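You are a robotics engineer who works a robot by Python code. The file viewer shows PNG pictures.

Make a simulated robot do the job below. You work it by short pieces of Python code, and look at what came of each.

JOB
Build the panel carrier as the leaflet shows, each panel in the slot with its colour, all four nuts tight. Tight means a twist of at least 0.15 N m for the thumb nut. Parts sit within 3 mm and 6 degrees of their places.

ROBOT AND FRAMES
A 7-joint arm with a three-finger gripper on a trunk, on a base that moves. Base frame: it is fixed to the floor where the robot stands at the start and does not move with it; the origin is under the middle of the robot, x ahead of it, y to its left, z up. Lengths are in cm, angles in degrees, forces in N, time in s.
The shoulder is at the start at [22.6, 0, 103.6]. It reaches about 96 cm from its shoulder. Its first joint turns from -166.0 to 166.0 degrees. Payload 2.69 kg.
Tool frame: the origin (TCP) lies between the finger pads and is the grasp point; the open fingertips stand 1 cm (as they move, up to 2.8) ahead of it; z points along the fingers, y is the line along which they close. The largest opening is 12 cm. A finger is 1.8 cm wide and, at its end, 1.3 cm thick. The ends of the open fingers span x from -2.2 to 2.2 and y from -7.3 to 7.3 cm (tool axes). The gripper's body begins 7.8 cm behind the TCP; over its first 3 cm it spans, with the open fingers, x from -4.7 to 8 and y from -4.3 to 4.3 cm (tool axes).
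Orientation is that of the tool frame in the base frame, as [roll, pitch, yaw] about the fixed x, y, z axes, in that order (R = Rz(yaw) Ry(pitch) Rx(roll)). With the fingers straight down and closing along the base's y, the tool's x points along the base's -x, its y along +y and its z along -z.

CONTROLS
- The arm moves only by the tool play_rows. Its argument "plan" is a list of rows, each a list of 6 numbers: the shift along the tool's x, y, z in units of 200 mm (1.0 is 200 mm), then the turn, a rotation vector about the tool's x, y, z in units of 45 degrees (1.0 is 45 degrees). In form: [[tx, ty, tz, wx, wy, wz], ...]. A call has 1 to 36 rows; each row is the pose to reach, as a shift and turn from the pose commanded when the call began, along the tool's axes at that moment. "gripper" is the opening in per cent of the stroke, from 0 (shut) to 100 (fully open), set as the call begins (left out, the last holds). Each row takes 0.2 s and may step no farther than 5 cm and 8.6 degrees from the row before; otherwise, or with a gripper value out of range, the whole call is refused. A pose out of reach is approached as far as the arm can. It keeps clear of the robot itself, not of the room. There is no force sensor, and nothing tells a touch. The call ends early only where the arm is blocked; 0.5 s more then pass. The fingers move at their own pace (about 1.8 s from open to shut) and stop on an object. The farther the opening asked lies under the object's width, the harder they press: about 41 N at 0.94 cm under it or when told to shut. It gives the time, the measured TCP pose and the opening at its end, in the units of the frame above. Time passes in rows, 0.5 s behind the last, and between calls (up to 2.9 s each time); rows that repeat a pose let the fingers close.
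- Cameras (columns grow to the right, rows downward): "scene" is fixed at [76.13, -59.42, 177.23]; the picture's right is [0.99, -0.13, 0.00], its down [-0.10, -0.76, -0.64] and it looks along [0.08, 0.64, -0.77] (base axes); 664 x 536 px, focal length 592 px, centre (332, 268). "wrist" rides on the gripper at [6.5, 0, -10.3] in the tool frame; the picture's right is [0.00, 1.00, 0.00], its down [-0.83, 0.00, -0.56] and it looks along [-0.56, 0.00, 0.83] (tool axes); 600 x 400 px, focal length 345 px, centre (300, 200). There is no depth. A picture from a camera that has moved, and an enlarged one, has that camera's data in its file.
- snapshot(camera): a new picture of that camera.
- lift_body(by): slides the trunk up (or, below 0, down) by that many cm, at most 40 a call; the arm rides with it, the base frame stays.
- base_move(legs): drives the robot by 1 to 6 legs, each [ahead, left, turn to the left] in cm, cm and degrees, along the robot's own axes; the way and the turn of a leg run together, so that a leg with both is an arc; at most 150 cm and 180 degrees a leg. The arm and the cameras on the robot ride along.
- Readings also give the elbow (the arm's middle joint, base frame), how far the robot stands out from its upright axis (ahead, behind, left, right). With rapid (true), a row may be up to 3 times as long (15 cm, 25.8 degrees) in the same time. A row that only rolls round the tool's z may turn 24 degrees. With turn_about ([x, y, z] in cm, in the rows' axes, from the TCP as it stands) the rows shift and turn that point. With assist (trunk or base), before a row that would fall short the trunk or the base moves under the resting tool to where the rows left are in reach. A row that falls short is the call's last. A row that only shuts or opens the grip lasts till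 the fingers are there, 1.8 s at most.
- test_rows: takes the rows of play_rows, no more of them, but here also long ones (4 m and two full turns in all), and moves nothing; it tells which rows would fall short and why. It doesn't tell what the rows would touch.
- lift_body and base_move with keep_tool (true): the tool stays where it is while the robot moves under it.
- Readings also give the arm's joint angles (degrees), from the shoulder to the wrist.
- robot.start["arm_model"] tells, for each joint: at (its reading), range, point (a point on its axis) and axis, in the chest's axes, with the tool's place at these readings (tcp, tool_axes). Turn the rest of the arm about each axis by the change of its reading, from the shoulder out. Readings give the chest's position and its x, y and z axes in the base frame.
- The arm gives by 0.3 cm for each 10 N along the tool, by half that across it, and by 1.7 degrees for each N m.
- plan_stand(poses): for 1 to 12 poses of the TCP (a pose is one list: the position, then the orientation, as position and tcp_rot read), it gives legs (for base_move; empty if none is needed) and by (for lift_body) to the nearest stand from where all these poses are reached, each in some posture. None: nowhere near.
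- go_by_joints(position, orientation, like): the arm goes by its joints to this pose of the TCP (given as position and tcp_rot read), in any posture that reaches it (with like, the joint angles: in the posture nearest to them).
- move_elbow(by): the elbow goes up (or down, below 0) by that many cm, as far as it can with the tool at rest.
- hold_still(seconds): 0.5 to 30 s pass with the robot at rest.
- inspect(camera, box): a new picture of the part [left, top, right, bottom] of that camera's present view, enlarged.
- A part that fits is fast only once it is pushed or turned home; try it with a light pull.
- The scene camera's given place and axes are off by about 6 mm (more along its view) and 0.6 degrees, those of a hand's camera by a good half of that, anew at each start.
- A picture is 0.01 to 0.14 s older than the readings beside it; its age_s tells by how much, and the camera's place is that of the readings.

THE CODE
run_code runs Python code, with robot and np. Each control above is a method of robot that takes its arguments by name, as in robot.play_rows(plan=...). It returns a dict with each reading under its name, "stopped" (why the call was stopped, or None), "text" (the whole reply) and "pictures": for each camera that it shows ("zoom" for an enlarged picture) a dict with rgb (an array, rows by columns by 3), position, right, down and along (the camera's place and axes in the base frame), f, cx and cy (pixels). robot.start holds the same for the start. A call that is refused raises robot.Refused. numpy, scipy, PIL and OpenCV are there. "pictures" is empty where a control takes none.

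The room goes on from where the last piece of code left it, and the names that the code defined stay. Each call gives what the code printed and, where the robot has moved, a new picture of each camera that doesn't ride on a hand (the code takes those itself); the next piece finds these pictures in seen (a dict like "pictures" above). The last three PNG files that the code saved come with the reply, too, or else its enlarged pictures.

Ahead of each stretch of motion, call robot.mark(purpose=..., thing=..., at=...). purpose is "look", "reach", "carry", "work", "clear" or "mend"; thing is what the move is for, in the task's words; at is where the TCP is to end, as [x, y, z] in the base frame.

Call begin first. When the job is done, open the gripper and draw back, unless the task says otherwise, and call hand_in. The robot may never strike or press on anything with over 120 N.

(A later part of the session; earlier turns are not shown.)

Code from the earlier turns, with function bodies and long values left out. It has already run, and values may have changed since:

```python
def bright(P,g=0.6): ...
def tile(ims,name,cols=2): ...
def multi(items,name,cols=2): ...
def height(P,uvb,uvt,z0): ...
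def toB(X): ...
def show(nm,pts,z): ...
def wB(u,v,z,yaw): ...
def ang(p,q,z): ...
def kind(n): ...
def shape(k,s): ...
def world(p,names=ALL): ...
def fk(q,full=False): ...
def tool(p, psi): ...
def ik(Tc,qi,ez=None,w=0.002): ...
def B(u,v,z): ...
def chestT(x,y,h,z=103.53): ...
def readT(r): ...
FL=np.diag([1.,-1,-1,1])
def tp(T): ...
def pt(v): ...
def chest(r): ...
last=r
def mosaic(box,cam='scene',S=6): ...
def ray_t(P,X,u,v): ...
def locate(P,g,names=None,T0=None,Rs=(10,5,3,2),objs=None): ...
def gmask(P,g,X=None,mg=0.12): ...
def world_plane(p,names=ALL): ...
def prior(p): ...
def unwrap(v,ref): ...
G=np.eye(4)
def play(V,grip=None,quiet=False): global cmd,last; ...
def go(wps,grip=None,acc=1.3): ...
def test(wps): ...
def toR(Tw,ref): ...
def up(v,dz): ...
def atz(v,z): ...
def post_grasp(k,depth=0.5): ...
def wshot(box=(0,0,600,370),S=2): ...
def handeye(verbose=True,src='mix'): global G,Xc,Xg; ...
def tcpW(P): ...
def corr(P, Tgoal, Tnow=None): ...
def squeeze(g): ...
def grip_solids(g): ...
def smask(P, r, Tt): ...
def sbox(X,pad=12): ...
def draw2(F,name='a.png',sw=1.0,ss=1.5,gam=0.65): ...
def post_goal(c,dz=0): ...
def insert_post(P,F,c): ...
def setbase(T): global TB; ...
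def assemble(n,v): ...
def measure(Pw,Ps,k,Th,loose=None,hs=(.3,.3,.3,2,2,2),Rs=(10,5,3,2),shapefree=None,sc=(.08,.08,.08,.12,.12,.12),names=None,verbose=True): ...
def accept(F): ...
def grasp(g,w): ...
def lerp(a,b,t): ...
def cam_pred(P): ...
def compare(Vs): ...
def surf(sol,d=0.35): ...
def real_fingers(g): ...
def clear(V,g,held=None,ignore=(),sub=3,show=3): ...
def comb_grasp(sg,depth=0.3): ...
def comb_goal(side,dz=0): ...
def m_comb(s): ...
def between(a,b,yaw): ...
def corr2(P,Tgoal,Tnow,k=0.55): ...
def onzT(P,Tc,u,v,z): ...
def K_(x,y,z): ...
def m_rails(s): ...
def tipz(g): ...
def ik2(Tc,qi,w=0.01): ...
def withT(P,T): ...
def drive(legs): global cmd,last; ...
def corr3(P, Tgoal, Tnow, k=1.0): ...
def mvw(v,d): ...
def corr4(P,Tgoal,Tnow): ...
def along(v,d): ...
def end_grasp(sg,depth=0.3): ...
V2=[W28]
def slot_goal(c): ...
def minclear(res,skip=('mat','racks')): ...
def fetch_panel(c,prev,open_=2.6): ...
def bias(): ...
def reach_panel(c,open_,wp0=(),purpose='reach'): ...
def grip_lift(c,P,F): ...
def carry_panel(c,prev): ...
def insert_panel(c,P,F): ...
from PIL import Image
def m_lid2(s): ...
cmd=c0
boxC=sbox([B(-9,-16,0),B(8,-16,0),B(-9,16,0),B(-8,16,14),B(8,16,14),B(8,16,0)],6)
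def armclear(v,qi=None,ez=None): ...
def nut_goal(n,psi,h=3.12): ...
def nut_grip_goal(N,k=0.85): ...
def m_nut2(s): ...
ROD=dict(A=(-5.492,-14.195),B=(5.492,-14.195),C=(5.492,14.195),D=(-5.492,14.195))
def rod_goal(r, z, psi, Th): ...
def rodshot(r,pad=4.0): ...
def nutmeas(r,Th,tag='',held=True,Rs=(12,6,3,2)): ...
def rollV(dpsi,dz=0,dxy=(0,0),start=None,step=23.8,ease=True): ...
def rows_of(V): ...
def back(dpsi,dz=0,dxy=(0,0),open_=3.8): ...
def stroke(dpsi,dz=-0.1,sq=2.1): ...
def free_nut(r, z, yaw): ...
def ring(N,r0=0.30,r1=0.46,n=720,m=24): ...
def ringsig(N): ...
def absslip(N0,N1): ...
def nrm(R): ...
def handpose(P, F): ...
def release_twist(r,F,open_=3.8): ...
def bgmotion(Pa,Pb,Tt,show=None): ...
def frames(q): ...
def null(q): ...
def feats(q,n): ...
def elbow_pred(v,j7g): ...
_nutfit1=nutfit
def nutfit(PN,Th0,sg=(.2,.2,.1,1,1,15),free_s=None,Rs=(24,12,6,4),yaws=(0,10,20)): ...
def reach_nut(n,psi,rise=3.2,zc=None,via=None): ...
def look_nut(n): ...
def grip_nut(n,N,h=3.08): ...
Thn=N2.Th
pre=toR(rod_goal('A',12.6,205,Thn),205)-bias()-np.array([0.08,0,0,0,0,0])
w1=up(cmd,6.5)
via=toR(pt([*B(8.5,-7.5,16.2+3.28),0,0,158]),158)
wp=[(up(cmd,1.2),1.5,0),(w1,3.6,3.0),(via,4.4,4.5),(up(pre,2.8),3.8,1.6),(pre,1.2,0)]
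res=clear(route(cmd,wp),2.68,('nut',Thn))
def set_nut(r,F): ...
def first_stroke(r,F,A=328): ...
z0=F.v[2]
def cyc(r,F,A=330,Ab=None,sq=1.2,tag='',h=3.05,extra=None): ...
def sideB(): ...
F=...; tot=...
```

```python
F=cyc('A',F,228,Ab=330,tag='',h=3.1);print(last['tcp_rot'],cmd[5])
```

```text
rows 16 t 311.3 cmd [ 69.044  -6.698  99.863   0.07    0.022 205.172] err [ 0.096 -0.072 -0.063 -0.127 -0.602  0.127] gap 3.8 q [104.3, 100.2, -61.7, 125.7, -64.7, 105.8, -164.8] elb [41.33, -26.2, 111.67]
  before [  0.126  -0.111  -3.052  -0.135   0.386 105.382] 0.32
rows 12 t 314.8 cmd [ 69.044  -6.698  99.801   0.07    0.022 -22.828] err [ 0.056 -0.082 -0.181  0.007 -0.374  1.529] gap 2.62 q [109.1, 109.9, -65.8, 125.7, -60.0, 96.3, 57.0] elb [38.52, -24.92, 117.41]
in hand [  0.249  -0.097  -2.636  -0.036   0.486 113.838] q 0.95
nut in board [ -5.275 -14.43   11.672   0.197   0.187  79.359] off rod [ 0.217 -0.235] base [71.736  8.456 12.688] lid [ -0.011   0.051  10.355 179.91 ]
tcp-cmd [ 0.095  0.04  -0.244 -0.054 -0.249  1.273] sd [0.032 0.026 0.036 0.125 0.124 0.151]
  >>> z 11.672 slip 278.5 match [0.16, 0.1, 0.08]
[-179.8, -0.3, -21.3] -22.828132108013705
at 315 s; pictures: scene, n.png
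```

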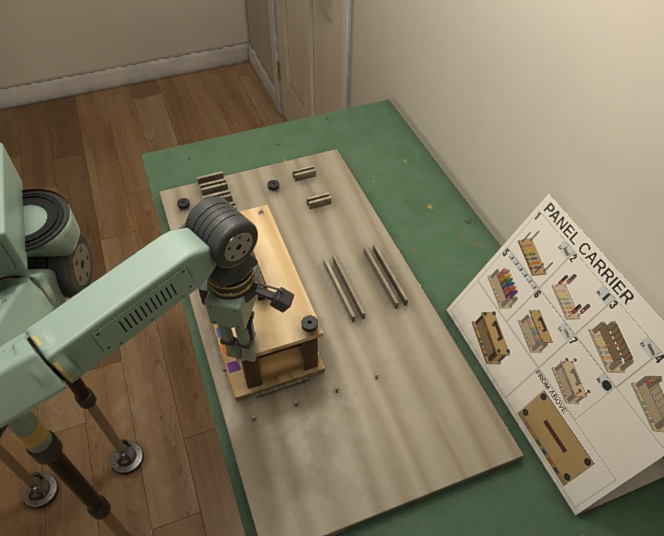

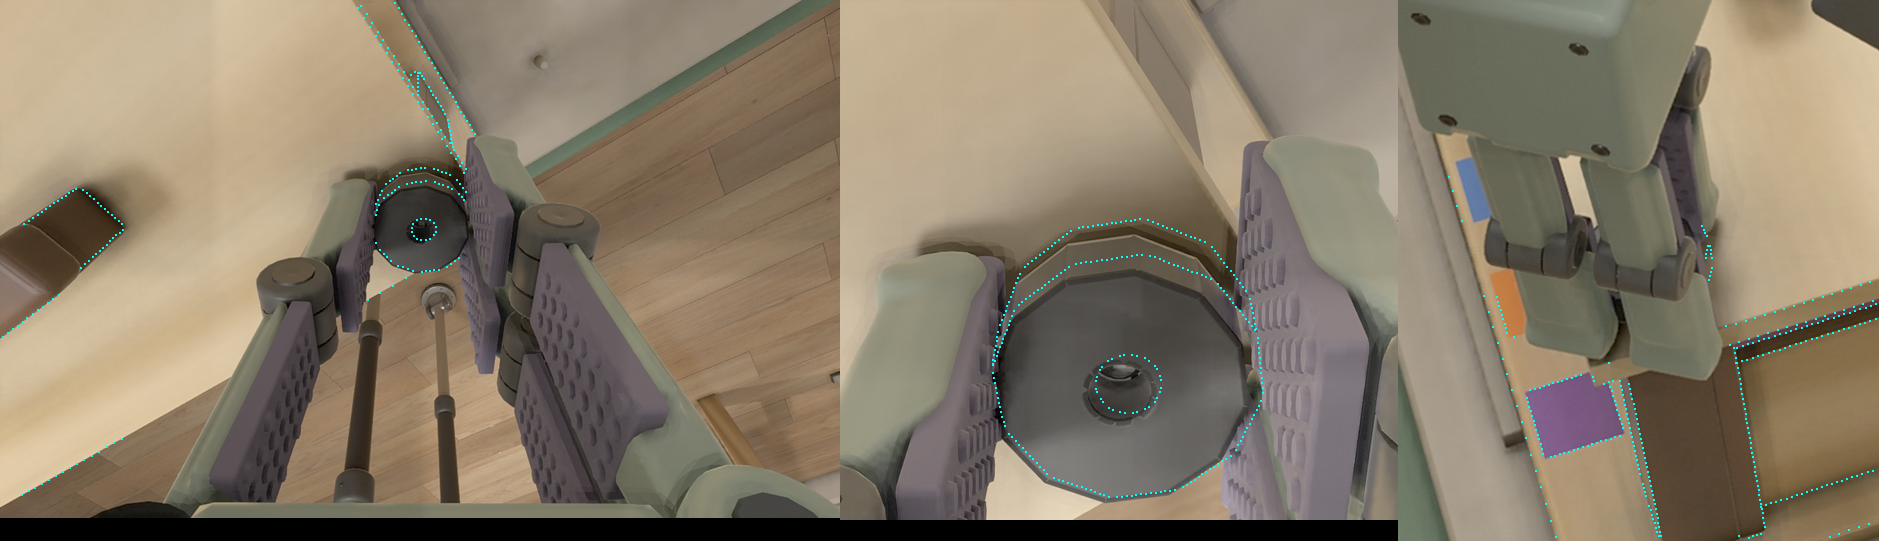

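```python
_nutfit2=nutfit
def nutfit(PN,Th0,sg=(.2,.2,.1,1,1,15),free_s=None,Rs=(24,12,6,4),yaws=(0,10,20)):
    best=_nutfit2(PN,Th0,sg,free_s,Rs,yaws)
    if best.q>0.55:
        v=toP6(FL@Th0)
        for dx in(-0.1,0.05,0.18):
            for y in(0,10,20):
                T=FL@P6([dx,-0.03,v[2],0,0.5,v[5]+y]);Fx=_nutfit1(PN,T,(.15,.1,.1,.5,.5,10),free_s,(14,8,4,3),(0,))
                if Fx.q<best.q:best=Fx
            if best.q<0.45:break
    return best
N0=F.N0
F=nutmeas('A',N0.Th,'');print('slip',absslip(N0,F.N));FA=F
robot.mark(purpose='clear',thing='thumb nut',at=list(up(cmd,4)[:3]))
P,N=release_twist('A',F)
print(bgmotion(F.P,P,F.Tt))
```

```text
in hand [ -0.075  -0.012  -3.008  -0.041   0.89  113.879] q 0.41
nut in board [ -5.485 -14.185  11.268   0.431   0.537  79.447] off rod [0.007 0.01 ] base [71.735  8.456 12.694] lid [ -0.012   0.051  10.355 179.909]
tcp-cmd [ 0.093  0.04  -0.246 -0.053 -0.248  1.275] sd [0.037 0.028 0.036 0.126 0.125 0.154]
slip [(np.float64(38.497086688495926), np.float32(0.89347565)), (np.float64(308.4970866884959), np.float32(0.44992718)), (np.float64(128.49708668849593), np.float32(0.44967732))]
rows 1 t 315.5 cmd [ 69.044  -6.698  99.801   0.07    0.022 -22.828] err [ 0.036 -0.122 -0.051 -0.201 -0.075 -0.172] gap 3.8 q [109.1, 110.3, -66.1, 125.5, -59.6, 96.2, 58.3] elb [38.48, -24.76, 117.31]
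hand change [-0.138  0.042  0.046  0.105 -0.141  1.638] sd [0.019 0.015 0.034 0.106 0.113 0.124] 
reading yaw change -1.6999999999999993 j7 57.0 58.3 nut in hand [  0.036   0.014  -3.012  -0.011   0.62  115.522] was [ -0.075  -0.012  -3.008  -0.041   0.89  113.879]
twist from spring-back ~ 0.96 N m
(array([-0.163, -0.094, -0.037, -0.089, -0.349,  1.595]), 25000, np.float64(1.7181934284655114))
at 316 s; pictures: scene, n.png
```

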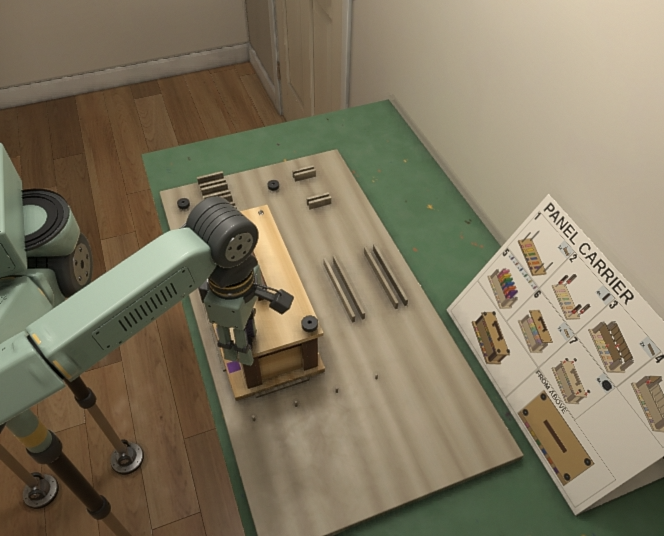

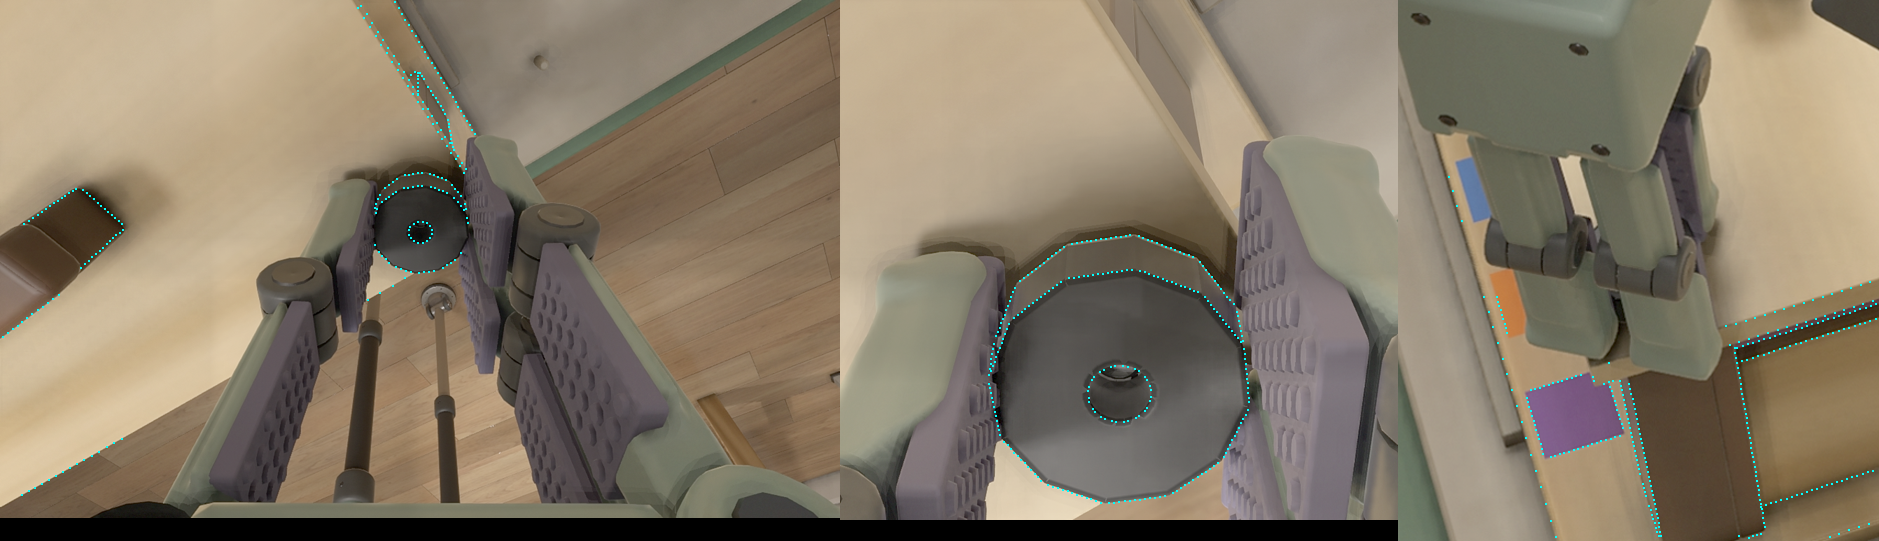

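```python
accept(FA);assemble('nut3',[*ROD['A'],11.36,0,0,FA.v[5]])
def bp(u,v,zt,psi):
    w=toR(pt([*B(u,v,zt+2.8),0,0,psi]),psi);w[3:5]=cmd[3:5];return w   # zt: fingertip height over the base
g=nut_goal('nut2',70)-bias()
t1=up(cmd,5.4);t1[5]+=6
a=up(g,6);a[5]-=8
wp=[(up(cmd,1.6),2.0,0),(t1,3.5,2.0),(bp(3.5,8,17.0,22),4.4,4),(bp(9.5,23,14.0,48),4.4,4),(a,4.2,2.5),(up(g,0.25),2.0,0)]
res=clear(route(cmd,wp),3.8,show=5);test(wp)
print(sorted([(round(d,2),k,i) for k,(d,i) in res.items() if i>2])[:6])
```

```text
clearance: [(('hand', 'nut3'), 0.45, 1), (('hand', 'nut2'), 0.51, 19), (('hand', 'mat'), 0.62, 20), (('hand', 'lid'), 0.74, 0), (('hand', 'base'), 1.3, 0), (('hand', 'racks'), 1.4, 20), (('hand', 'postA'), 1.59, 0), (('hand', 'purple'), 1.84, 0)] rows 21
21 every row is in reach
[(np.float64(0.51), ('hand', 'nut2'), 19), (np.float64(0.62), ('hand', 'mat'), 20), (np.float64(1.4), ('hand', 'racks'), 20)]
at 316 s; pictures: scene
```

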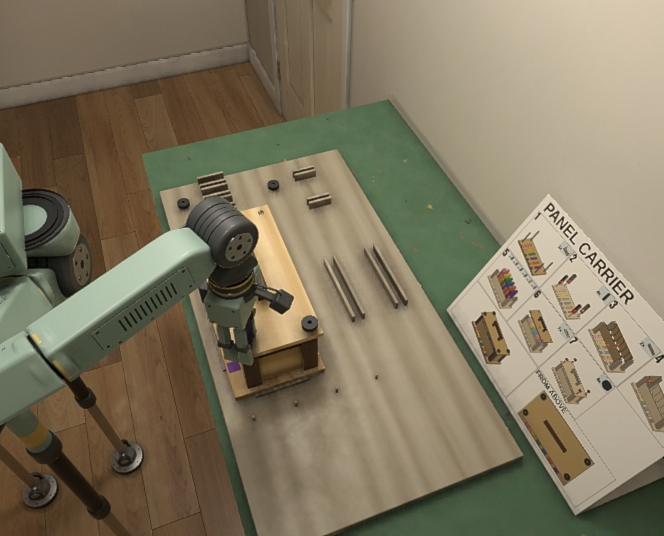

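```python
def clear_from(V,k,g_,held=None):
    global cmd
    c0=cmd;cmd=V[k-1]
    try: return clear(V[k:],g_,held)
    finally: cmd=c0
V=route(cmd,wp);res=clear_from(V,4,3.8)
assert res.get(('hand','lid'),(3,))[0]>1.1
robot.mark(purpose='reach',thing='thumb nut',at=list(g[:3]))
go(wp)
N=look_nut('nut2')
```

```text
clearance: [(('hand', 'nut2'), 0.51, 15), (('hand', 'mat'), 0.62, 16), (('hand', 'racks'), 1.4, 16), (('hand', 'lid'), 1.72, 5)] rows 17
rows 21 t 320.2 cmd [76.37  44.275 87.332  0.131  0.091 70.223] err [ 0.01  -0.125  0.048 -0.286  0.07   0.177] gap 3.8 q [19.5, 103.2, -91.2, 98.4, -76.9, 87.0, 20.9] elb [73.91, 8.21, 112.29]
[  0.157   0.043  -3.355  -0.031   0.497 -53.844] 0.30460686886191823 expected [  0.16   -0.005  -3.422  -0.158  -0.085 -53.299]
at 320 s; pictures: scene, l.png
```

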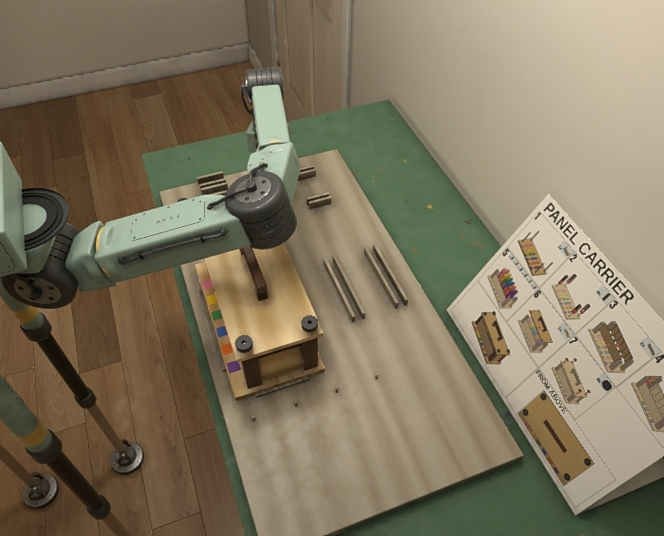

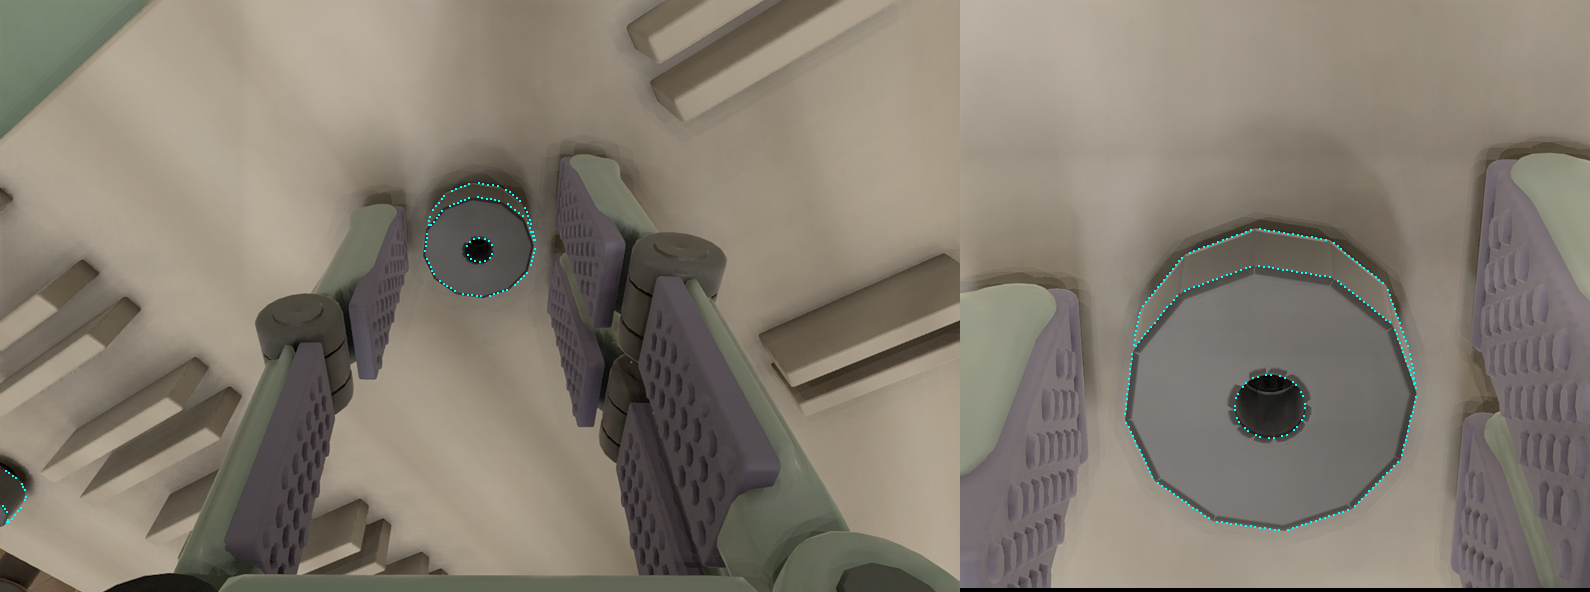

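```python
_rf=real_fingers
def real_fingers(g): return _rf(g)+[box(4,10.5,-2.2,2.2,-14,-7.8)]
N2=grip_nut('nut2',N,h=3.08);Thn=N2.Th
assert last['finger_gap']>2.5 and N2.q<0.6
def carry_nut(r,psi,Thn,qg):
    pre=toR(rod_goal(r,12.6,psi,Thn),psi)-bias()-np.array([0.05,0,0,0,0,0]);q=armclear(pre,qg,114)[0];print(pre,q)
    w1=atz(cmd,pre[2]+1.0);w1[:2]=lerp(cmd,pre,0.3)[:2];w1[5]=lerp(cmd,pre,0.45)[5]
    w0=up(cmd,3.2);w0[5]+=6
    wp=[(up(cmd,1.2),1.5,0),(w0,3.0,1.0),(w1,4.2,3.5),(up(pre,1.6),3.8,1.1),(pre,1.2,0)]
    V=route(cmd,wp);res=clear_from(V,4,2.68,('nut',Thn));test(wp)
    return pre,wp,res,q
pre,wp,res,q=carry_nut('C',248,Thn,[53,104,-66,121,-63,104,-160])
assert minclear(res)>1.0 and -168<q[6]<-155
robot.mark(purpose='carry',thing='thumb nut',at=list(up(pre,-0.95)[:3]))
go(wp);assert last['finger_gap']>2.4
F=nutmeas('C',Thn)
```

```text
rows 2 t 320.7 cmd [76.375 44.398 87.058  0.131  0.091 70.223] err [ 0.025 -0.118  0.132 -0.192  0.036  0.177] gap 2.67 q [19.3, 103.1, -91.4, 98.3, -77.1, 86.8, 21.0] elb [73.9, 8.51, 111.87]
gripped [  0.038  -0.055  -3.164   0.116   0.483 -54.106] 0.3068649698544461
[ 73.402  23.455 101.091   0.131   0.091 248.223] [  51.821  103.976  -64.59   117.951  -64.883  104.633 -162.656]
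clearance: [(('held', 'base'), 1.36, 25), (('hand', 'base'), 1.4, 25), (('hand', 'lid'), 1.81, 25), (('held', 'lid'), 1.88, 25), (('hand', 'racks'), 2.35, 0), (('hand', 'postC'), 2.65, 25)] rows 26
30 every row is in reach
rows 30 t 327.0 cmd [ 73.402  23.455 101.091   0.131   0.091 248.223] err [ 0.128 -0.075 -0.101  0.017 -0.259 -0.123] gap 2.67 q [51.0, 101.9, -63.5, 118.1, -66.3, 106.5, -161.7] elb [68.03, -10.34, 112.59]
in hand [  0.018  -0.053  -3.171   0.139   0.616 -54.555] q 0.44
nut in board [   5.627   14.153   12.589    0.57    -0.563 -179.441] off rod [ 0.135 -0.042] base [71.676  8.476 12.692] lid [ -0.016   0.053  10.355 179.909]
tcp-cmd [ 0.165  0.012 -0.046  0.074 -0.205 -0.215] sd [0.102 0.067 0.125 0.176 0.177 0.154]
at 327 s; pictures: scene, g.png, n.png
```

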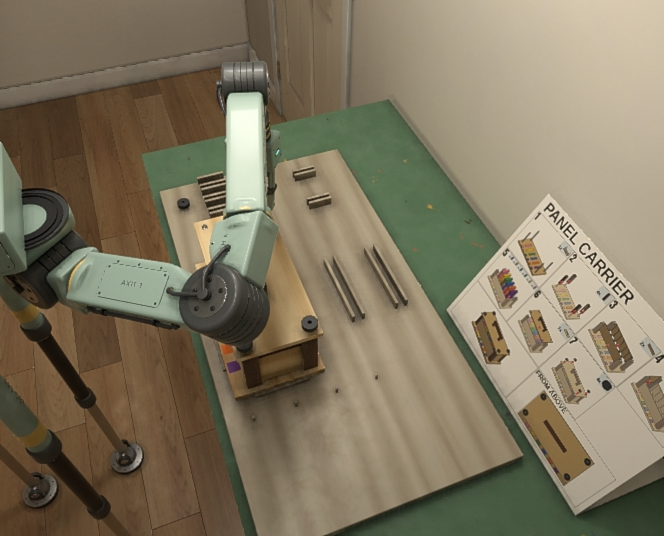

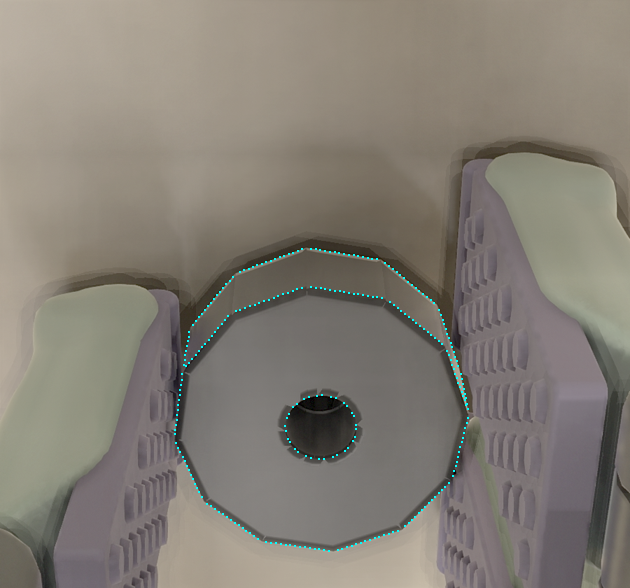

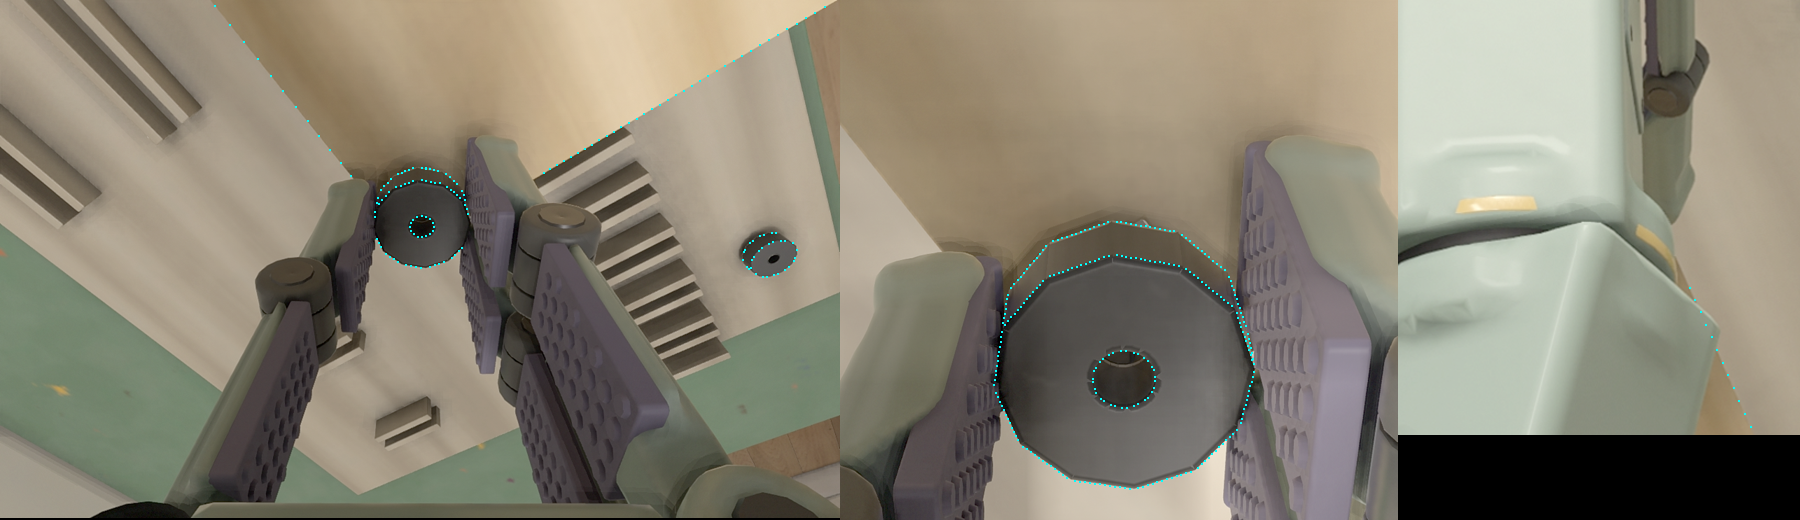

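```python
_rodshot=rodshot
def rodshot(r,pad=4.0): return _rodshot(r,pad) if r in 'AB' else mosaic(boxC,S=4)
def nutmeas(r,Th,tag='',held=True,Rs=(12,6,3,2),sz=0.12):
    P=wshot();PN=wshot((225,60,375,200),6);S=rodshot(r)
    N=nutfit(PN,Th,sg=(.2,.2,.2,1.5,1.5,15),yaws=(0,),Rs=(20,10,5,3))
    print('in hand',N.v,'q',round(N.q,2))
    F=measure(P,S,'nut',N.Th,loose=dict(lid=(.02,.02,0.005,0,0,.05)),Rs=Rs,sc=(.15,.15,sz,.2,.2,.6),hs=(.02,.02,.04,.3,.3,1),verbose=False)
    F.N=N;F.P=P;F.S=S;F.v=toP6(inv(F.L['base'])@F.To)
    print('nut in board',F.v,'off rod',F.v[:2]-ROD[r],'base',toP6(F.L['base'])[[0,1,5]],'lid',toP6(inv(F.L['base'])@F.L['lid'])[[0,1,2,5]]);print('tcp-cmd',unwrap(tp(inv(G)@F.Tt),cmd[5])-cmd,'sd',F.sd['c'])
    ims=[F.draw(0,scale=0.7,gam=0.6),N.draw(0,scale=0.62,gam=0.5),F.draw(1,scale=0.65,gam=0.6)]
    out=Image.new('RGB',(sum(i.width for i in ims),max(i.height for i in ims)));x=0
    for i in ims:out.paste(i,(x,0));x+=i.width
    out.save('n%s.png'%tag);return F
F=nutmeas('C',F.Th)
```

```text
in hand [  0.015  -0.051  -3.174   0.202   0.659 -54.605] q 0.43
nut in board [   5.642   14.156   12.556    0.652   -0.628 -179.552] off rod [ 0.15  -0.039] base [71.715  8.451 12.798] lid [ -0.022   0.052  10.355 179.904]
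tcp-cmd [ 0.19  -0.009 -0.076  0.151 -0.176 -0.174] sd [0.057 0.035 0.091 0.14  0.15  0.128]
at 327 s; pictures: n.png
```

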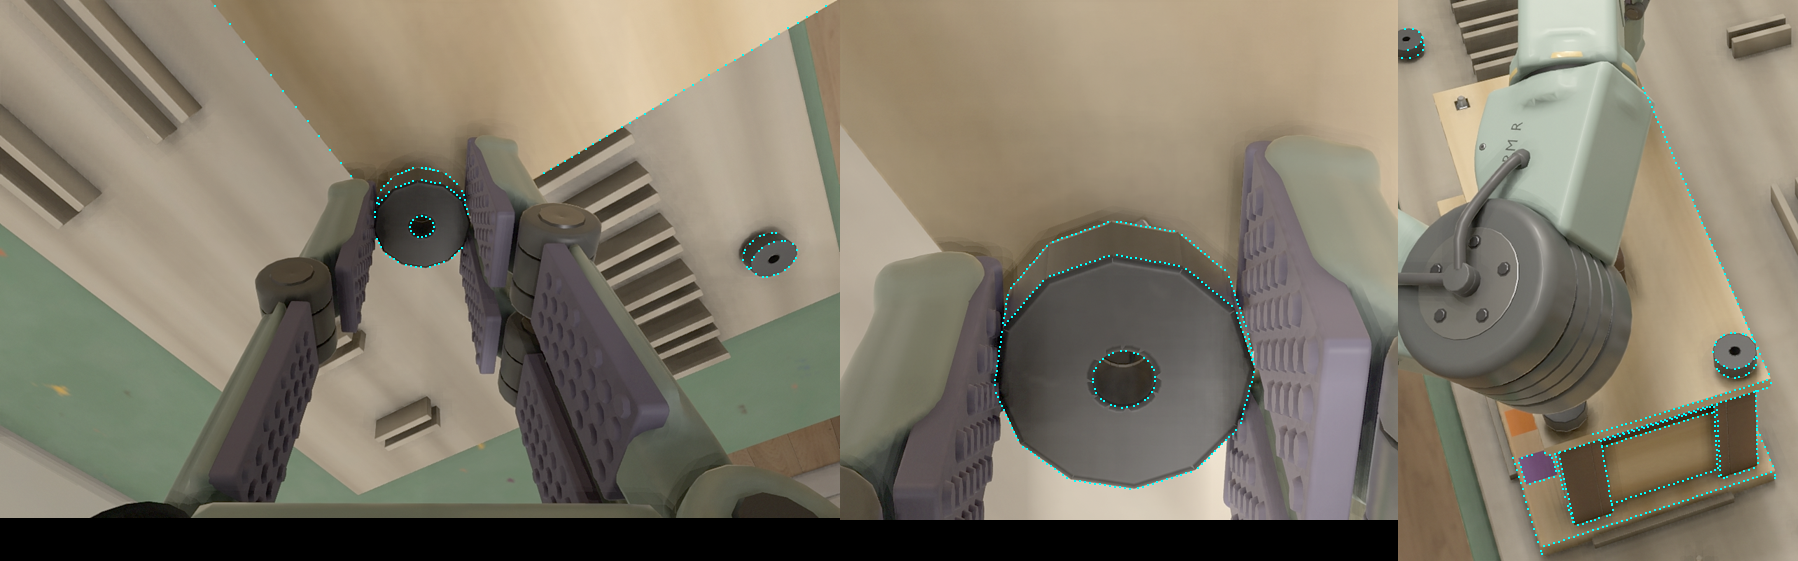

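```python
F=set_nut('C',F);z0=F.v[2]
if z0<11.93 and np.abs(F.v[:2]-ROD['C']).max()<0.1:
    V=rollV(-328,-0.03);t=robot.test_rows(plan=rows_of(V))['text'];print(t);assert 'every row' in t
    F=first_stroke('C',F);print(z0,'->',F.v[2])
```

```text
[-0.125  0.012 -0.932  0.     0.     0.   ]
rows 4 t 328.1 cmd [ 73.277  23.467 100.159   0.131   0.091 248.223] err [ 0.143 -0.207  0.051  0.11  -0.296 -0.123] gap 2.67 q [51.6, 101.8, -64.4, 119.1, -66.6, 105.4, -161.7] elb [67.9, -10.85, 112.62]
in hand [  0.03   -0.058  -3.172   0.093   0.522 -54.269] q 0.31
nut in board [   5.499   14.136   11.767    0.642   -0.468 -179.289] off rod [ 0.007 -0.059] base [71.706  8.459 12.845] lid [ -0.028   0.054  10.355 179.902]
tcp-cmd [ 0.172 -0.053  0.065  0.192 -0.172 -0.204] sd [0.06  0.034 0.091 0.14  0.148 0.13 ]
every row is in reach
rows 15 t 331.5 cmd [ 73.277  23.467 100.129   0.131   0.091 -79.777] err [ 0.183  0.023 -0.039  0.334 -0.413  0.076] gap 2.65 q [57.6, 115.6, -71.4, 119.1, -58.9, 91.9, 159.1] elb [63.45, -11.58, 120.47]
in hand [  0.066  -0.074  -3.156  -0.211   0.35  -53.226] q 0.38
nut in board [   5.52    14.16    11.661    0.607   -0.063 -145.812] off rod [ 0.028 -0.035] base [71.703  8.456 12.87 ] lid [ -0.032   0.054  10.355 179.902]
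tcp-cmd [ 0.167  0.044 -0.027  0.22  -0.313  0.269] sd [0.053 0.047 0.06  0.185 0.195 0.24 ]
slip [(np.float64(1.0438308950090018), np.float32(0.95050997)), (np.float64(271.043830895009), np.float32(0.537973)), (np.float64(91.043830895009), np.float32(0.5032141))]
11.766763035363468 -> 11.660567198007712
at 331 s; pictures: scene, n0.png, n1.png
```

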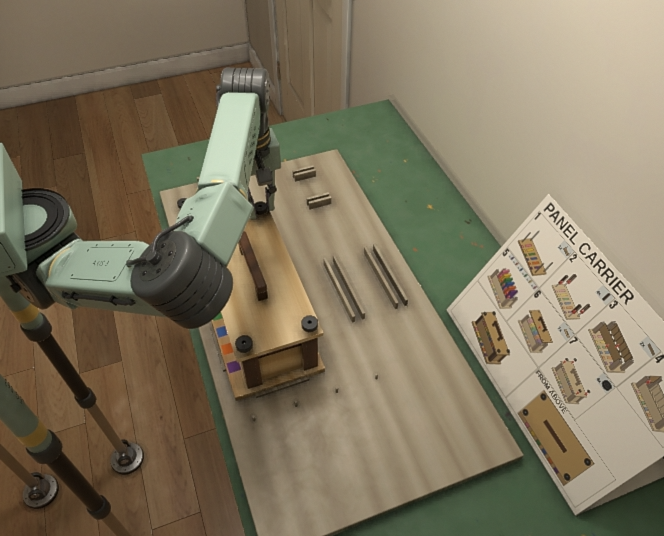

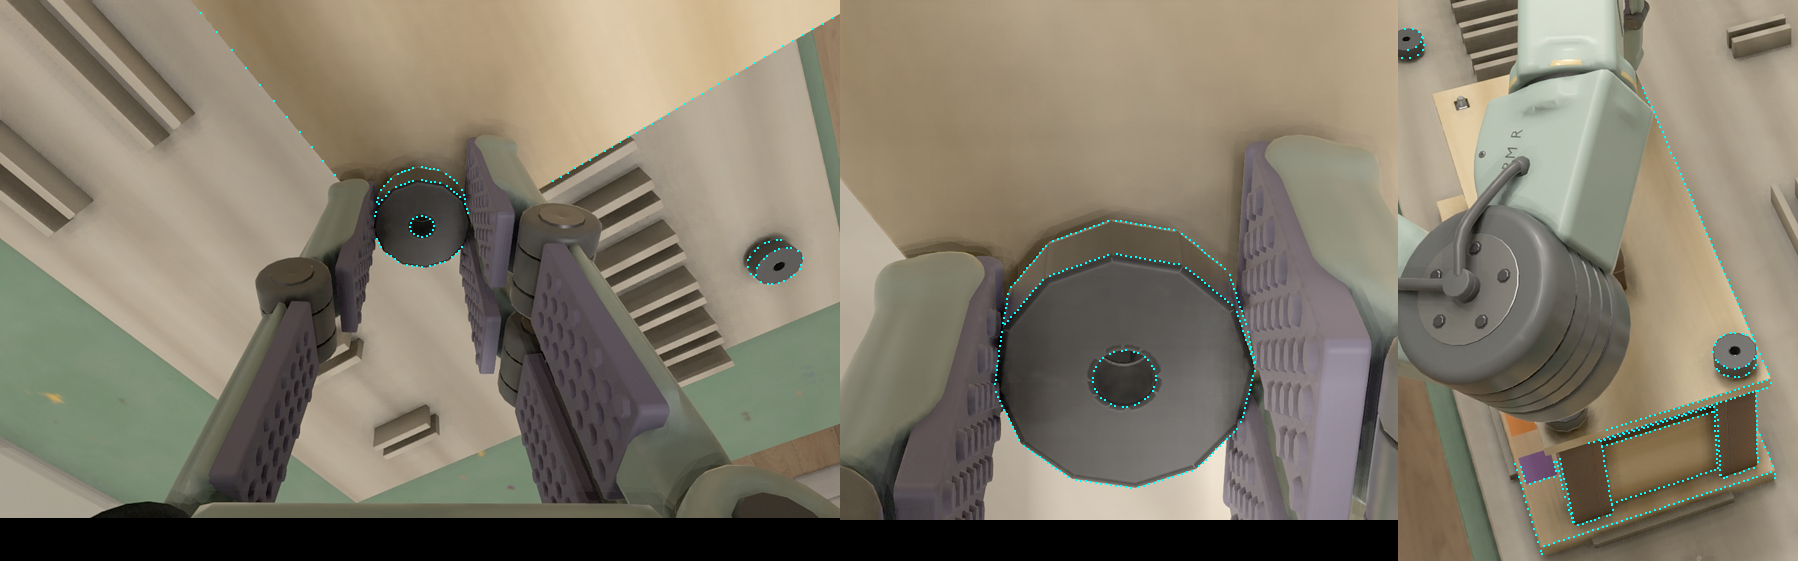

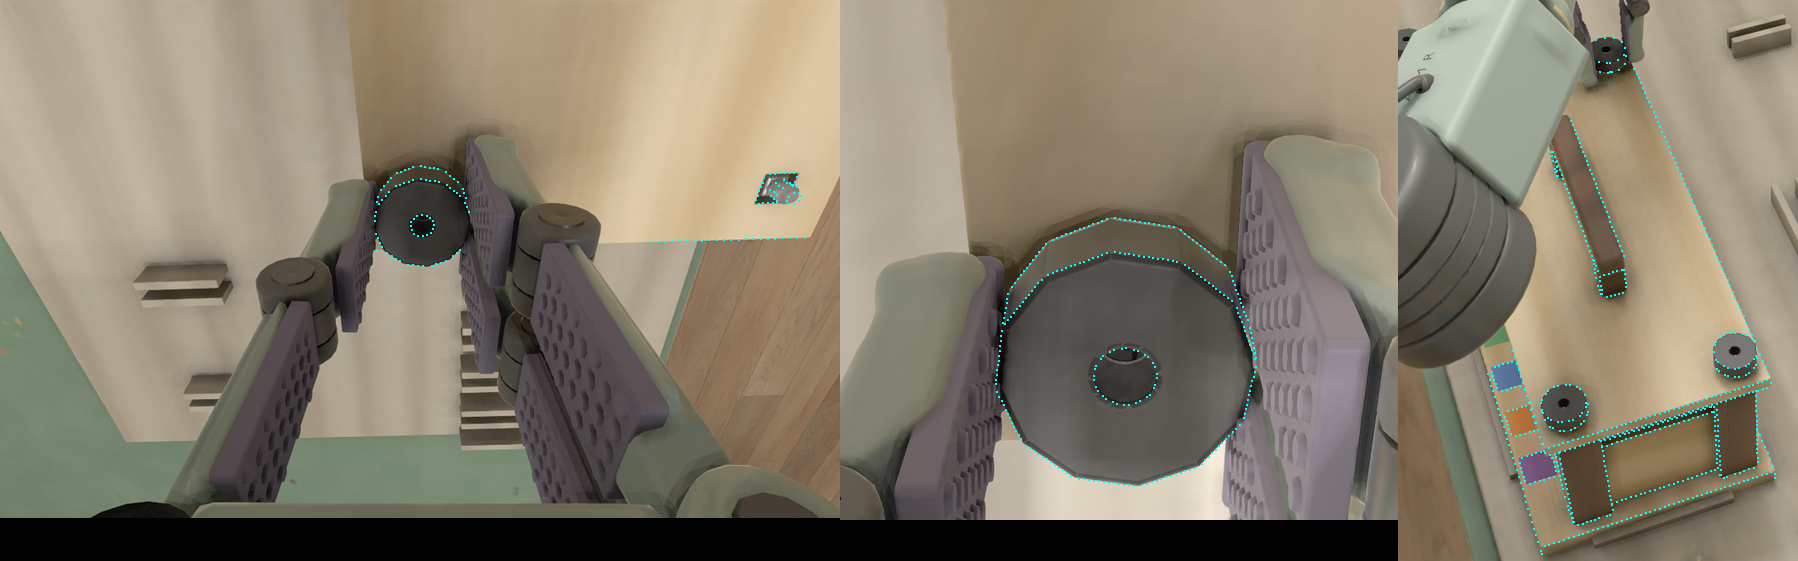

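```python
tot=327
for i in range(3):
    F=cyc('C',F,330,Ab=328 if i==0 else 330,tag='',h=3.08);tot+=330-F.slip
    if abs(F.slip)>5 or np.abs(F.v[:2]-ROD['C']).max()>0.15:break
print(tot)
```

```text
rows 16 t 335.4 cmd [ 73.277  23.467 100.101   0.131   0.091 248.223] err [-0.077 -0.037 -0.131 -0.001 -0.035  0.277] gap 3.86 q [52.7, 104.0, -66.0, 119.3, -65.3, 102.8, -163.1] elb [67.49, -11.31, 113.9]
  before [  0.032   0.06   -3.032   0.274   0.4   -21.501] 0.32
rows 16 t 339.6 cmd [ 73.277  23.467 100.011   0.131   0.091 -81.777] err [-0.047 -0.197 -0.071 -0.131 -0.091 -0.023] gap 2.62 q [57.5, 116.2, -71.9, 119.2, -58.7, 91.6, 161.2] elb [63.8, -11.65, 120.74]
in hand [  0.042  -0.005  -3.067   0.032   0.61  -21.492] q 0.36
nut in board [   5.532   14.143   11.584    0.61    -0.089 -116.337] off rod [ 0.04  -0.052] base [71.7    8.454 12.885] lid [ -0.032   0.053  10.355 179.901]
tcp-cmd [ 0.124  0.01  -0.074 -0.081 -0.134  0.013] sd [0.052 0.052 0.064 0.185 0.195 0.229]
  >>> z 11.584 slip 0.0 match [0.95, 0.56, 0.54]
rows 16 t 343.7 cmd [ 73.277  23.467 100.024   0.131   0.091 248.223] err [-0.027 -0.147 -0.094  0.148 -0.202  0.077] gap 3.83 q [52.8, 104.4, -66.2, 119.3, -65.5, 102.4, -163.1] elb [67.13, -11.02, 114.06]
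  before [ 0.11  -0.019 -3.076  0.001  0.457  8.322] 0.33
rows 16 t 348.0 cmd [ 73.277  23.467  99.934   0.131   0.091 -81.777] err [ 0.133  0.003 -0.004 -0.018 -0.177 -0.323] gap 2.64 q [57.4, 116.2, -72.1, 119.2, -58.7, 91.4, 161.4] elb [63.74, -11.35, 120.58]
in hand [ 0.119 -0.07  -3.11  -0.028  0.543  9.016] q 0.39
nut in board [  5.516  14.155  11.483   0.591  -0.09  -85.966] off rod [ 0.024 -0.04 ] base [71.706  8.448 12.867] lid [ -0.031   0.051  10.355 179.902]
tcp-cmd [ 0.167  0.093 -0.055 -0.023 -0.175 -0.136] sd [0.049 0.048 0.06  0.185 0.195 0.22 ]
  >>> z 11.483 slip 0.7 match [0.94, 0.49, 0.49]
rows 16 t 352.0 cmd [ 73.277  23.467  99.923   0.131   0.091 248.223] err [-0.017 -0.187 -0.133  0.129  0.021  0.078] gap 3.83 q [52.1, 102.7, -65.4, 119.2, -66.1, 104.1, -162.4] elb [67.72, -10.96, 112.98]
  before [ 0.052  0.013 -3.015  0.268  0.42  38.696] 0.34
rows 16 t 356.3 cmd [ 73.277  23.467  99.833   0.131   0.091 -81.777] err [ 0.183 -0.137 -0.093 -0.005 -0.276 -0.423] gap 2.63 q [56.8, 113.8, -71.1, 119.6, -60.4, 93.1, 162.8] elb [64.67, -11.46, 119.35]
in hand [ 0.048 -0.081 -3.004 -0.04   0.54  38.501] q 0.39
nut in board [  5.545  14.144  11.399   0.606  -0.203 -56.604] off rod [ 0.053 -0.051] base [71.698  8.446 12.898] lid [ -0.03    0.053  10.355 179.901]
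tcp-cmd [ 0.198  0.017 -0.143  0.021 -0.286 -0.219] sd [0.05  0.051 0.061 0.186 0.195 0.216]
  >>> z 11.399 slip -0.2 match [0.96, 0.52, 0.49]
1316.491890852018
at 356 s; pictures: scene, n.png
```

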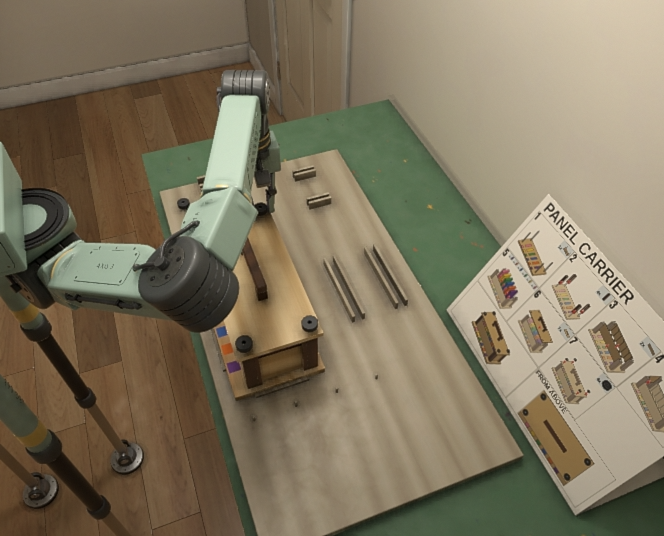

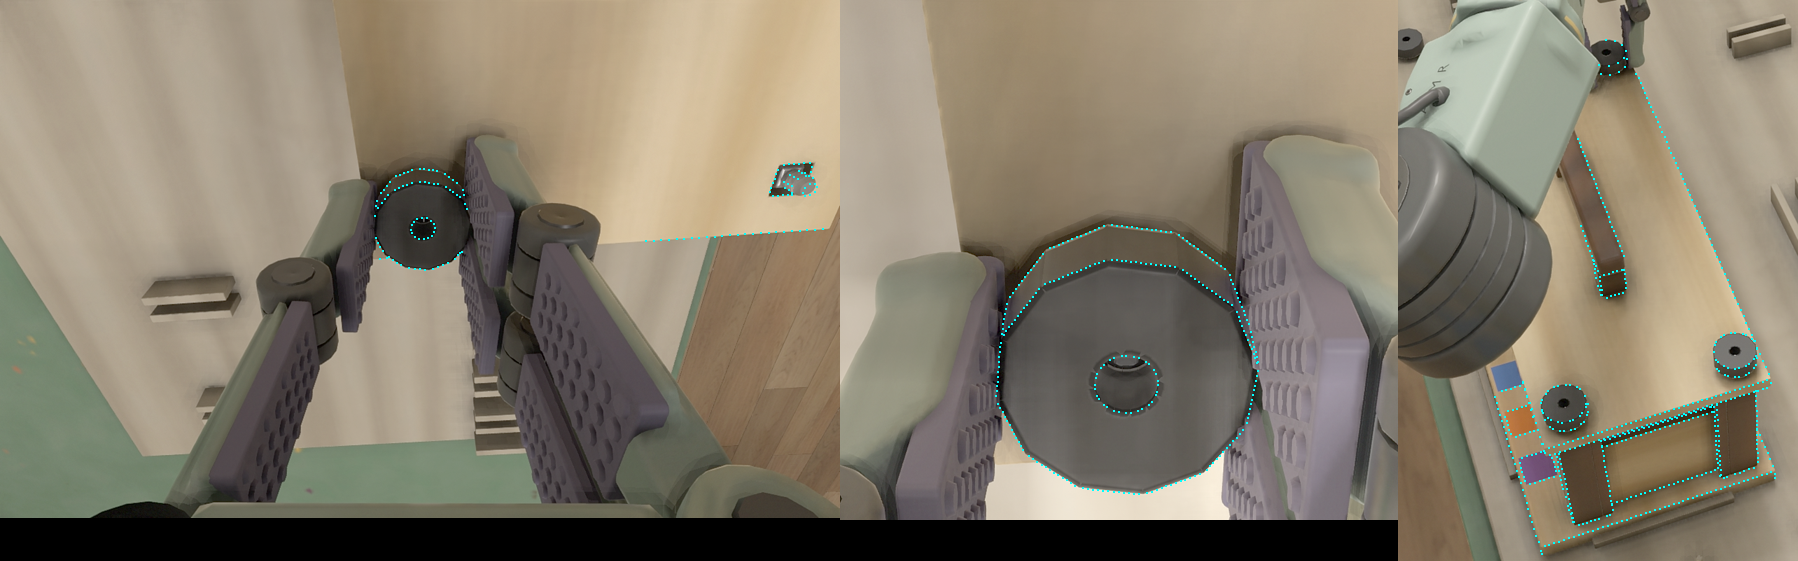

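```python
F=cyc('C',F,220,Ab=330,tag='',h=3.1);print(last['tcp_rot'],cmd[5])
```

```text
rows 16 t 360.1 cmd [ 73.277  23.467  99.859   0.131   0.091 248.223] err [ 0.043 -0.197  0.001  0.261 -0.461  0.276] gap 3.81 q [52.3, 102.8, -65.3, 119.5, -66.3, 103.9, -162.6] elb [67.6, -11.05, 112.98]
  before [ 0.045 -0.034 -3.133  0.032  0.287 67.863] 0.31
rows 12 t 363.6 cmd [73.277 23.467 99.799  0.131  0.091 28.223] err [ 0.153  0.013  0.071  0.276 -0.21   0.478] gap 2.66 q [55.6, 110.9, -69.6, 119.3, -61.8, 96.0, 53.2] elb [65.37, -11.78, 117.81]
in hand [ 0.048 -0.087 -3.131 -0.186  0.806 68.527] q 0.39
nut in board [ 5.522 14.176 11.31   0.02   0.714 84.393] off rod [ 0.03  -0.019] base [71.743  8.459 12.708] lid [ -0.036   0.048  10.355 179.901]
tcp-cmd [ 0.119  0.028 -0.071  0.265 -0.015  0.537] sd [0.024 0.024 0.033 0.085 0.09  0.059]
  >>> z 11.31 slip 30.7 match [0.93, 0.51, 0.43]
[-179.7, -0.3, 28.7] 28.222722981004267
at 364 s; pictures: scene, n.png
```

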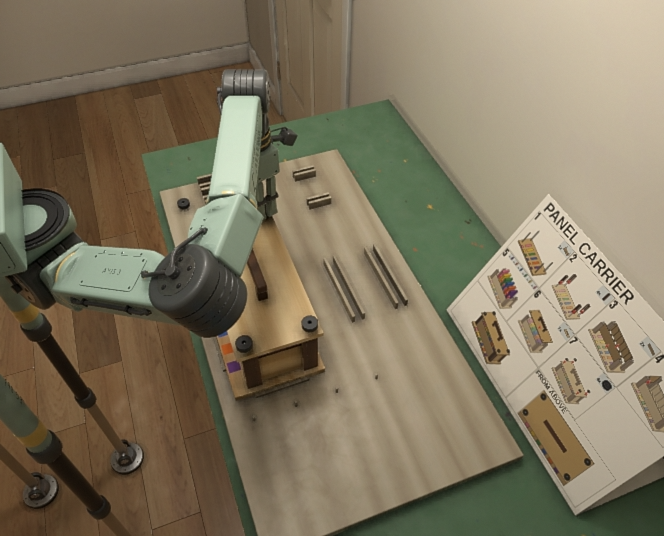

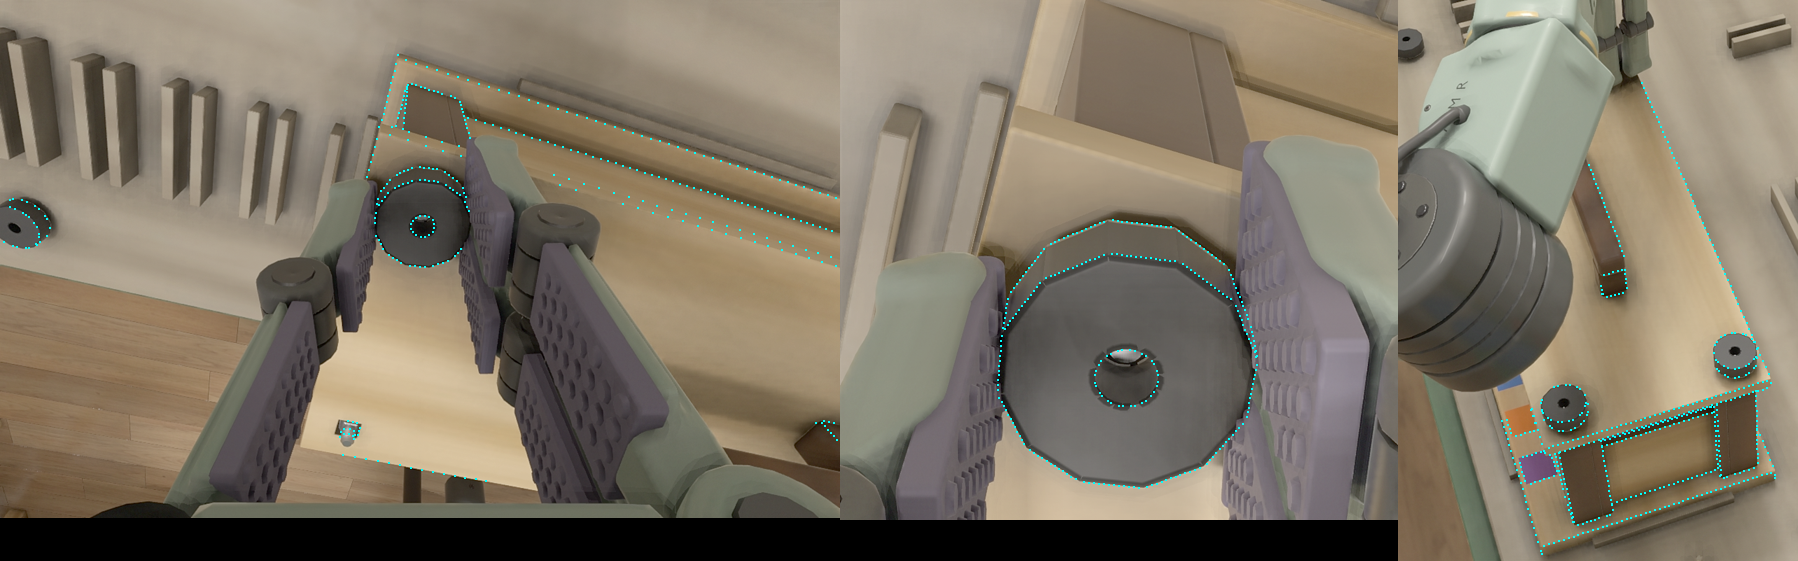

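```python
FC=F
robot.mark(purpose='clear',thing='thumb nut',at=list(up(cmd,4)[:3]))
P,N=release_twist('C',F)
print(bgmotion(F.P,P,F.Tt,'w1.png'))
```

```text
rows 1 t 364.4 cmd [73.277 23.467 99.799  0.131  0.091 28.223] err [ 0.043 -0.137  0.131  0.14  -0.173 -0.022] gap 3.81 q [55.8, 111.0, -69.6, 119.3, -61.8, 95.9, 53.7] elb [65.29, -11.46, 117.87]
hand change [-0.073  0.1    0.003 -0.033  0.008  0.683] sd [0.018 0.019 0.032 0.105 0.079 0.069] 
reading yaw change -0.5 j7 53.2 53.7 nut in hand [ 0.12   0.021 -3.13  -0.144  0.838 69.16 ] was [ 0.048 -0.087 -3.131 -0.186  0.806 68.527]
twist from spring-back ~ 0.40 N m
(array([-0.062,  0.111,  0.009, -0.013, -0.127,  0.758]), 25000, np.float64(3.3046944677512613))
at 364 s; pictures: scene, w1.png
```

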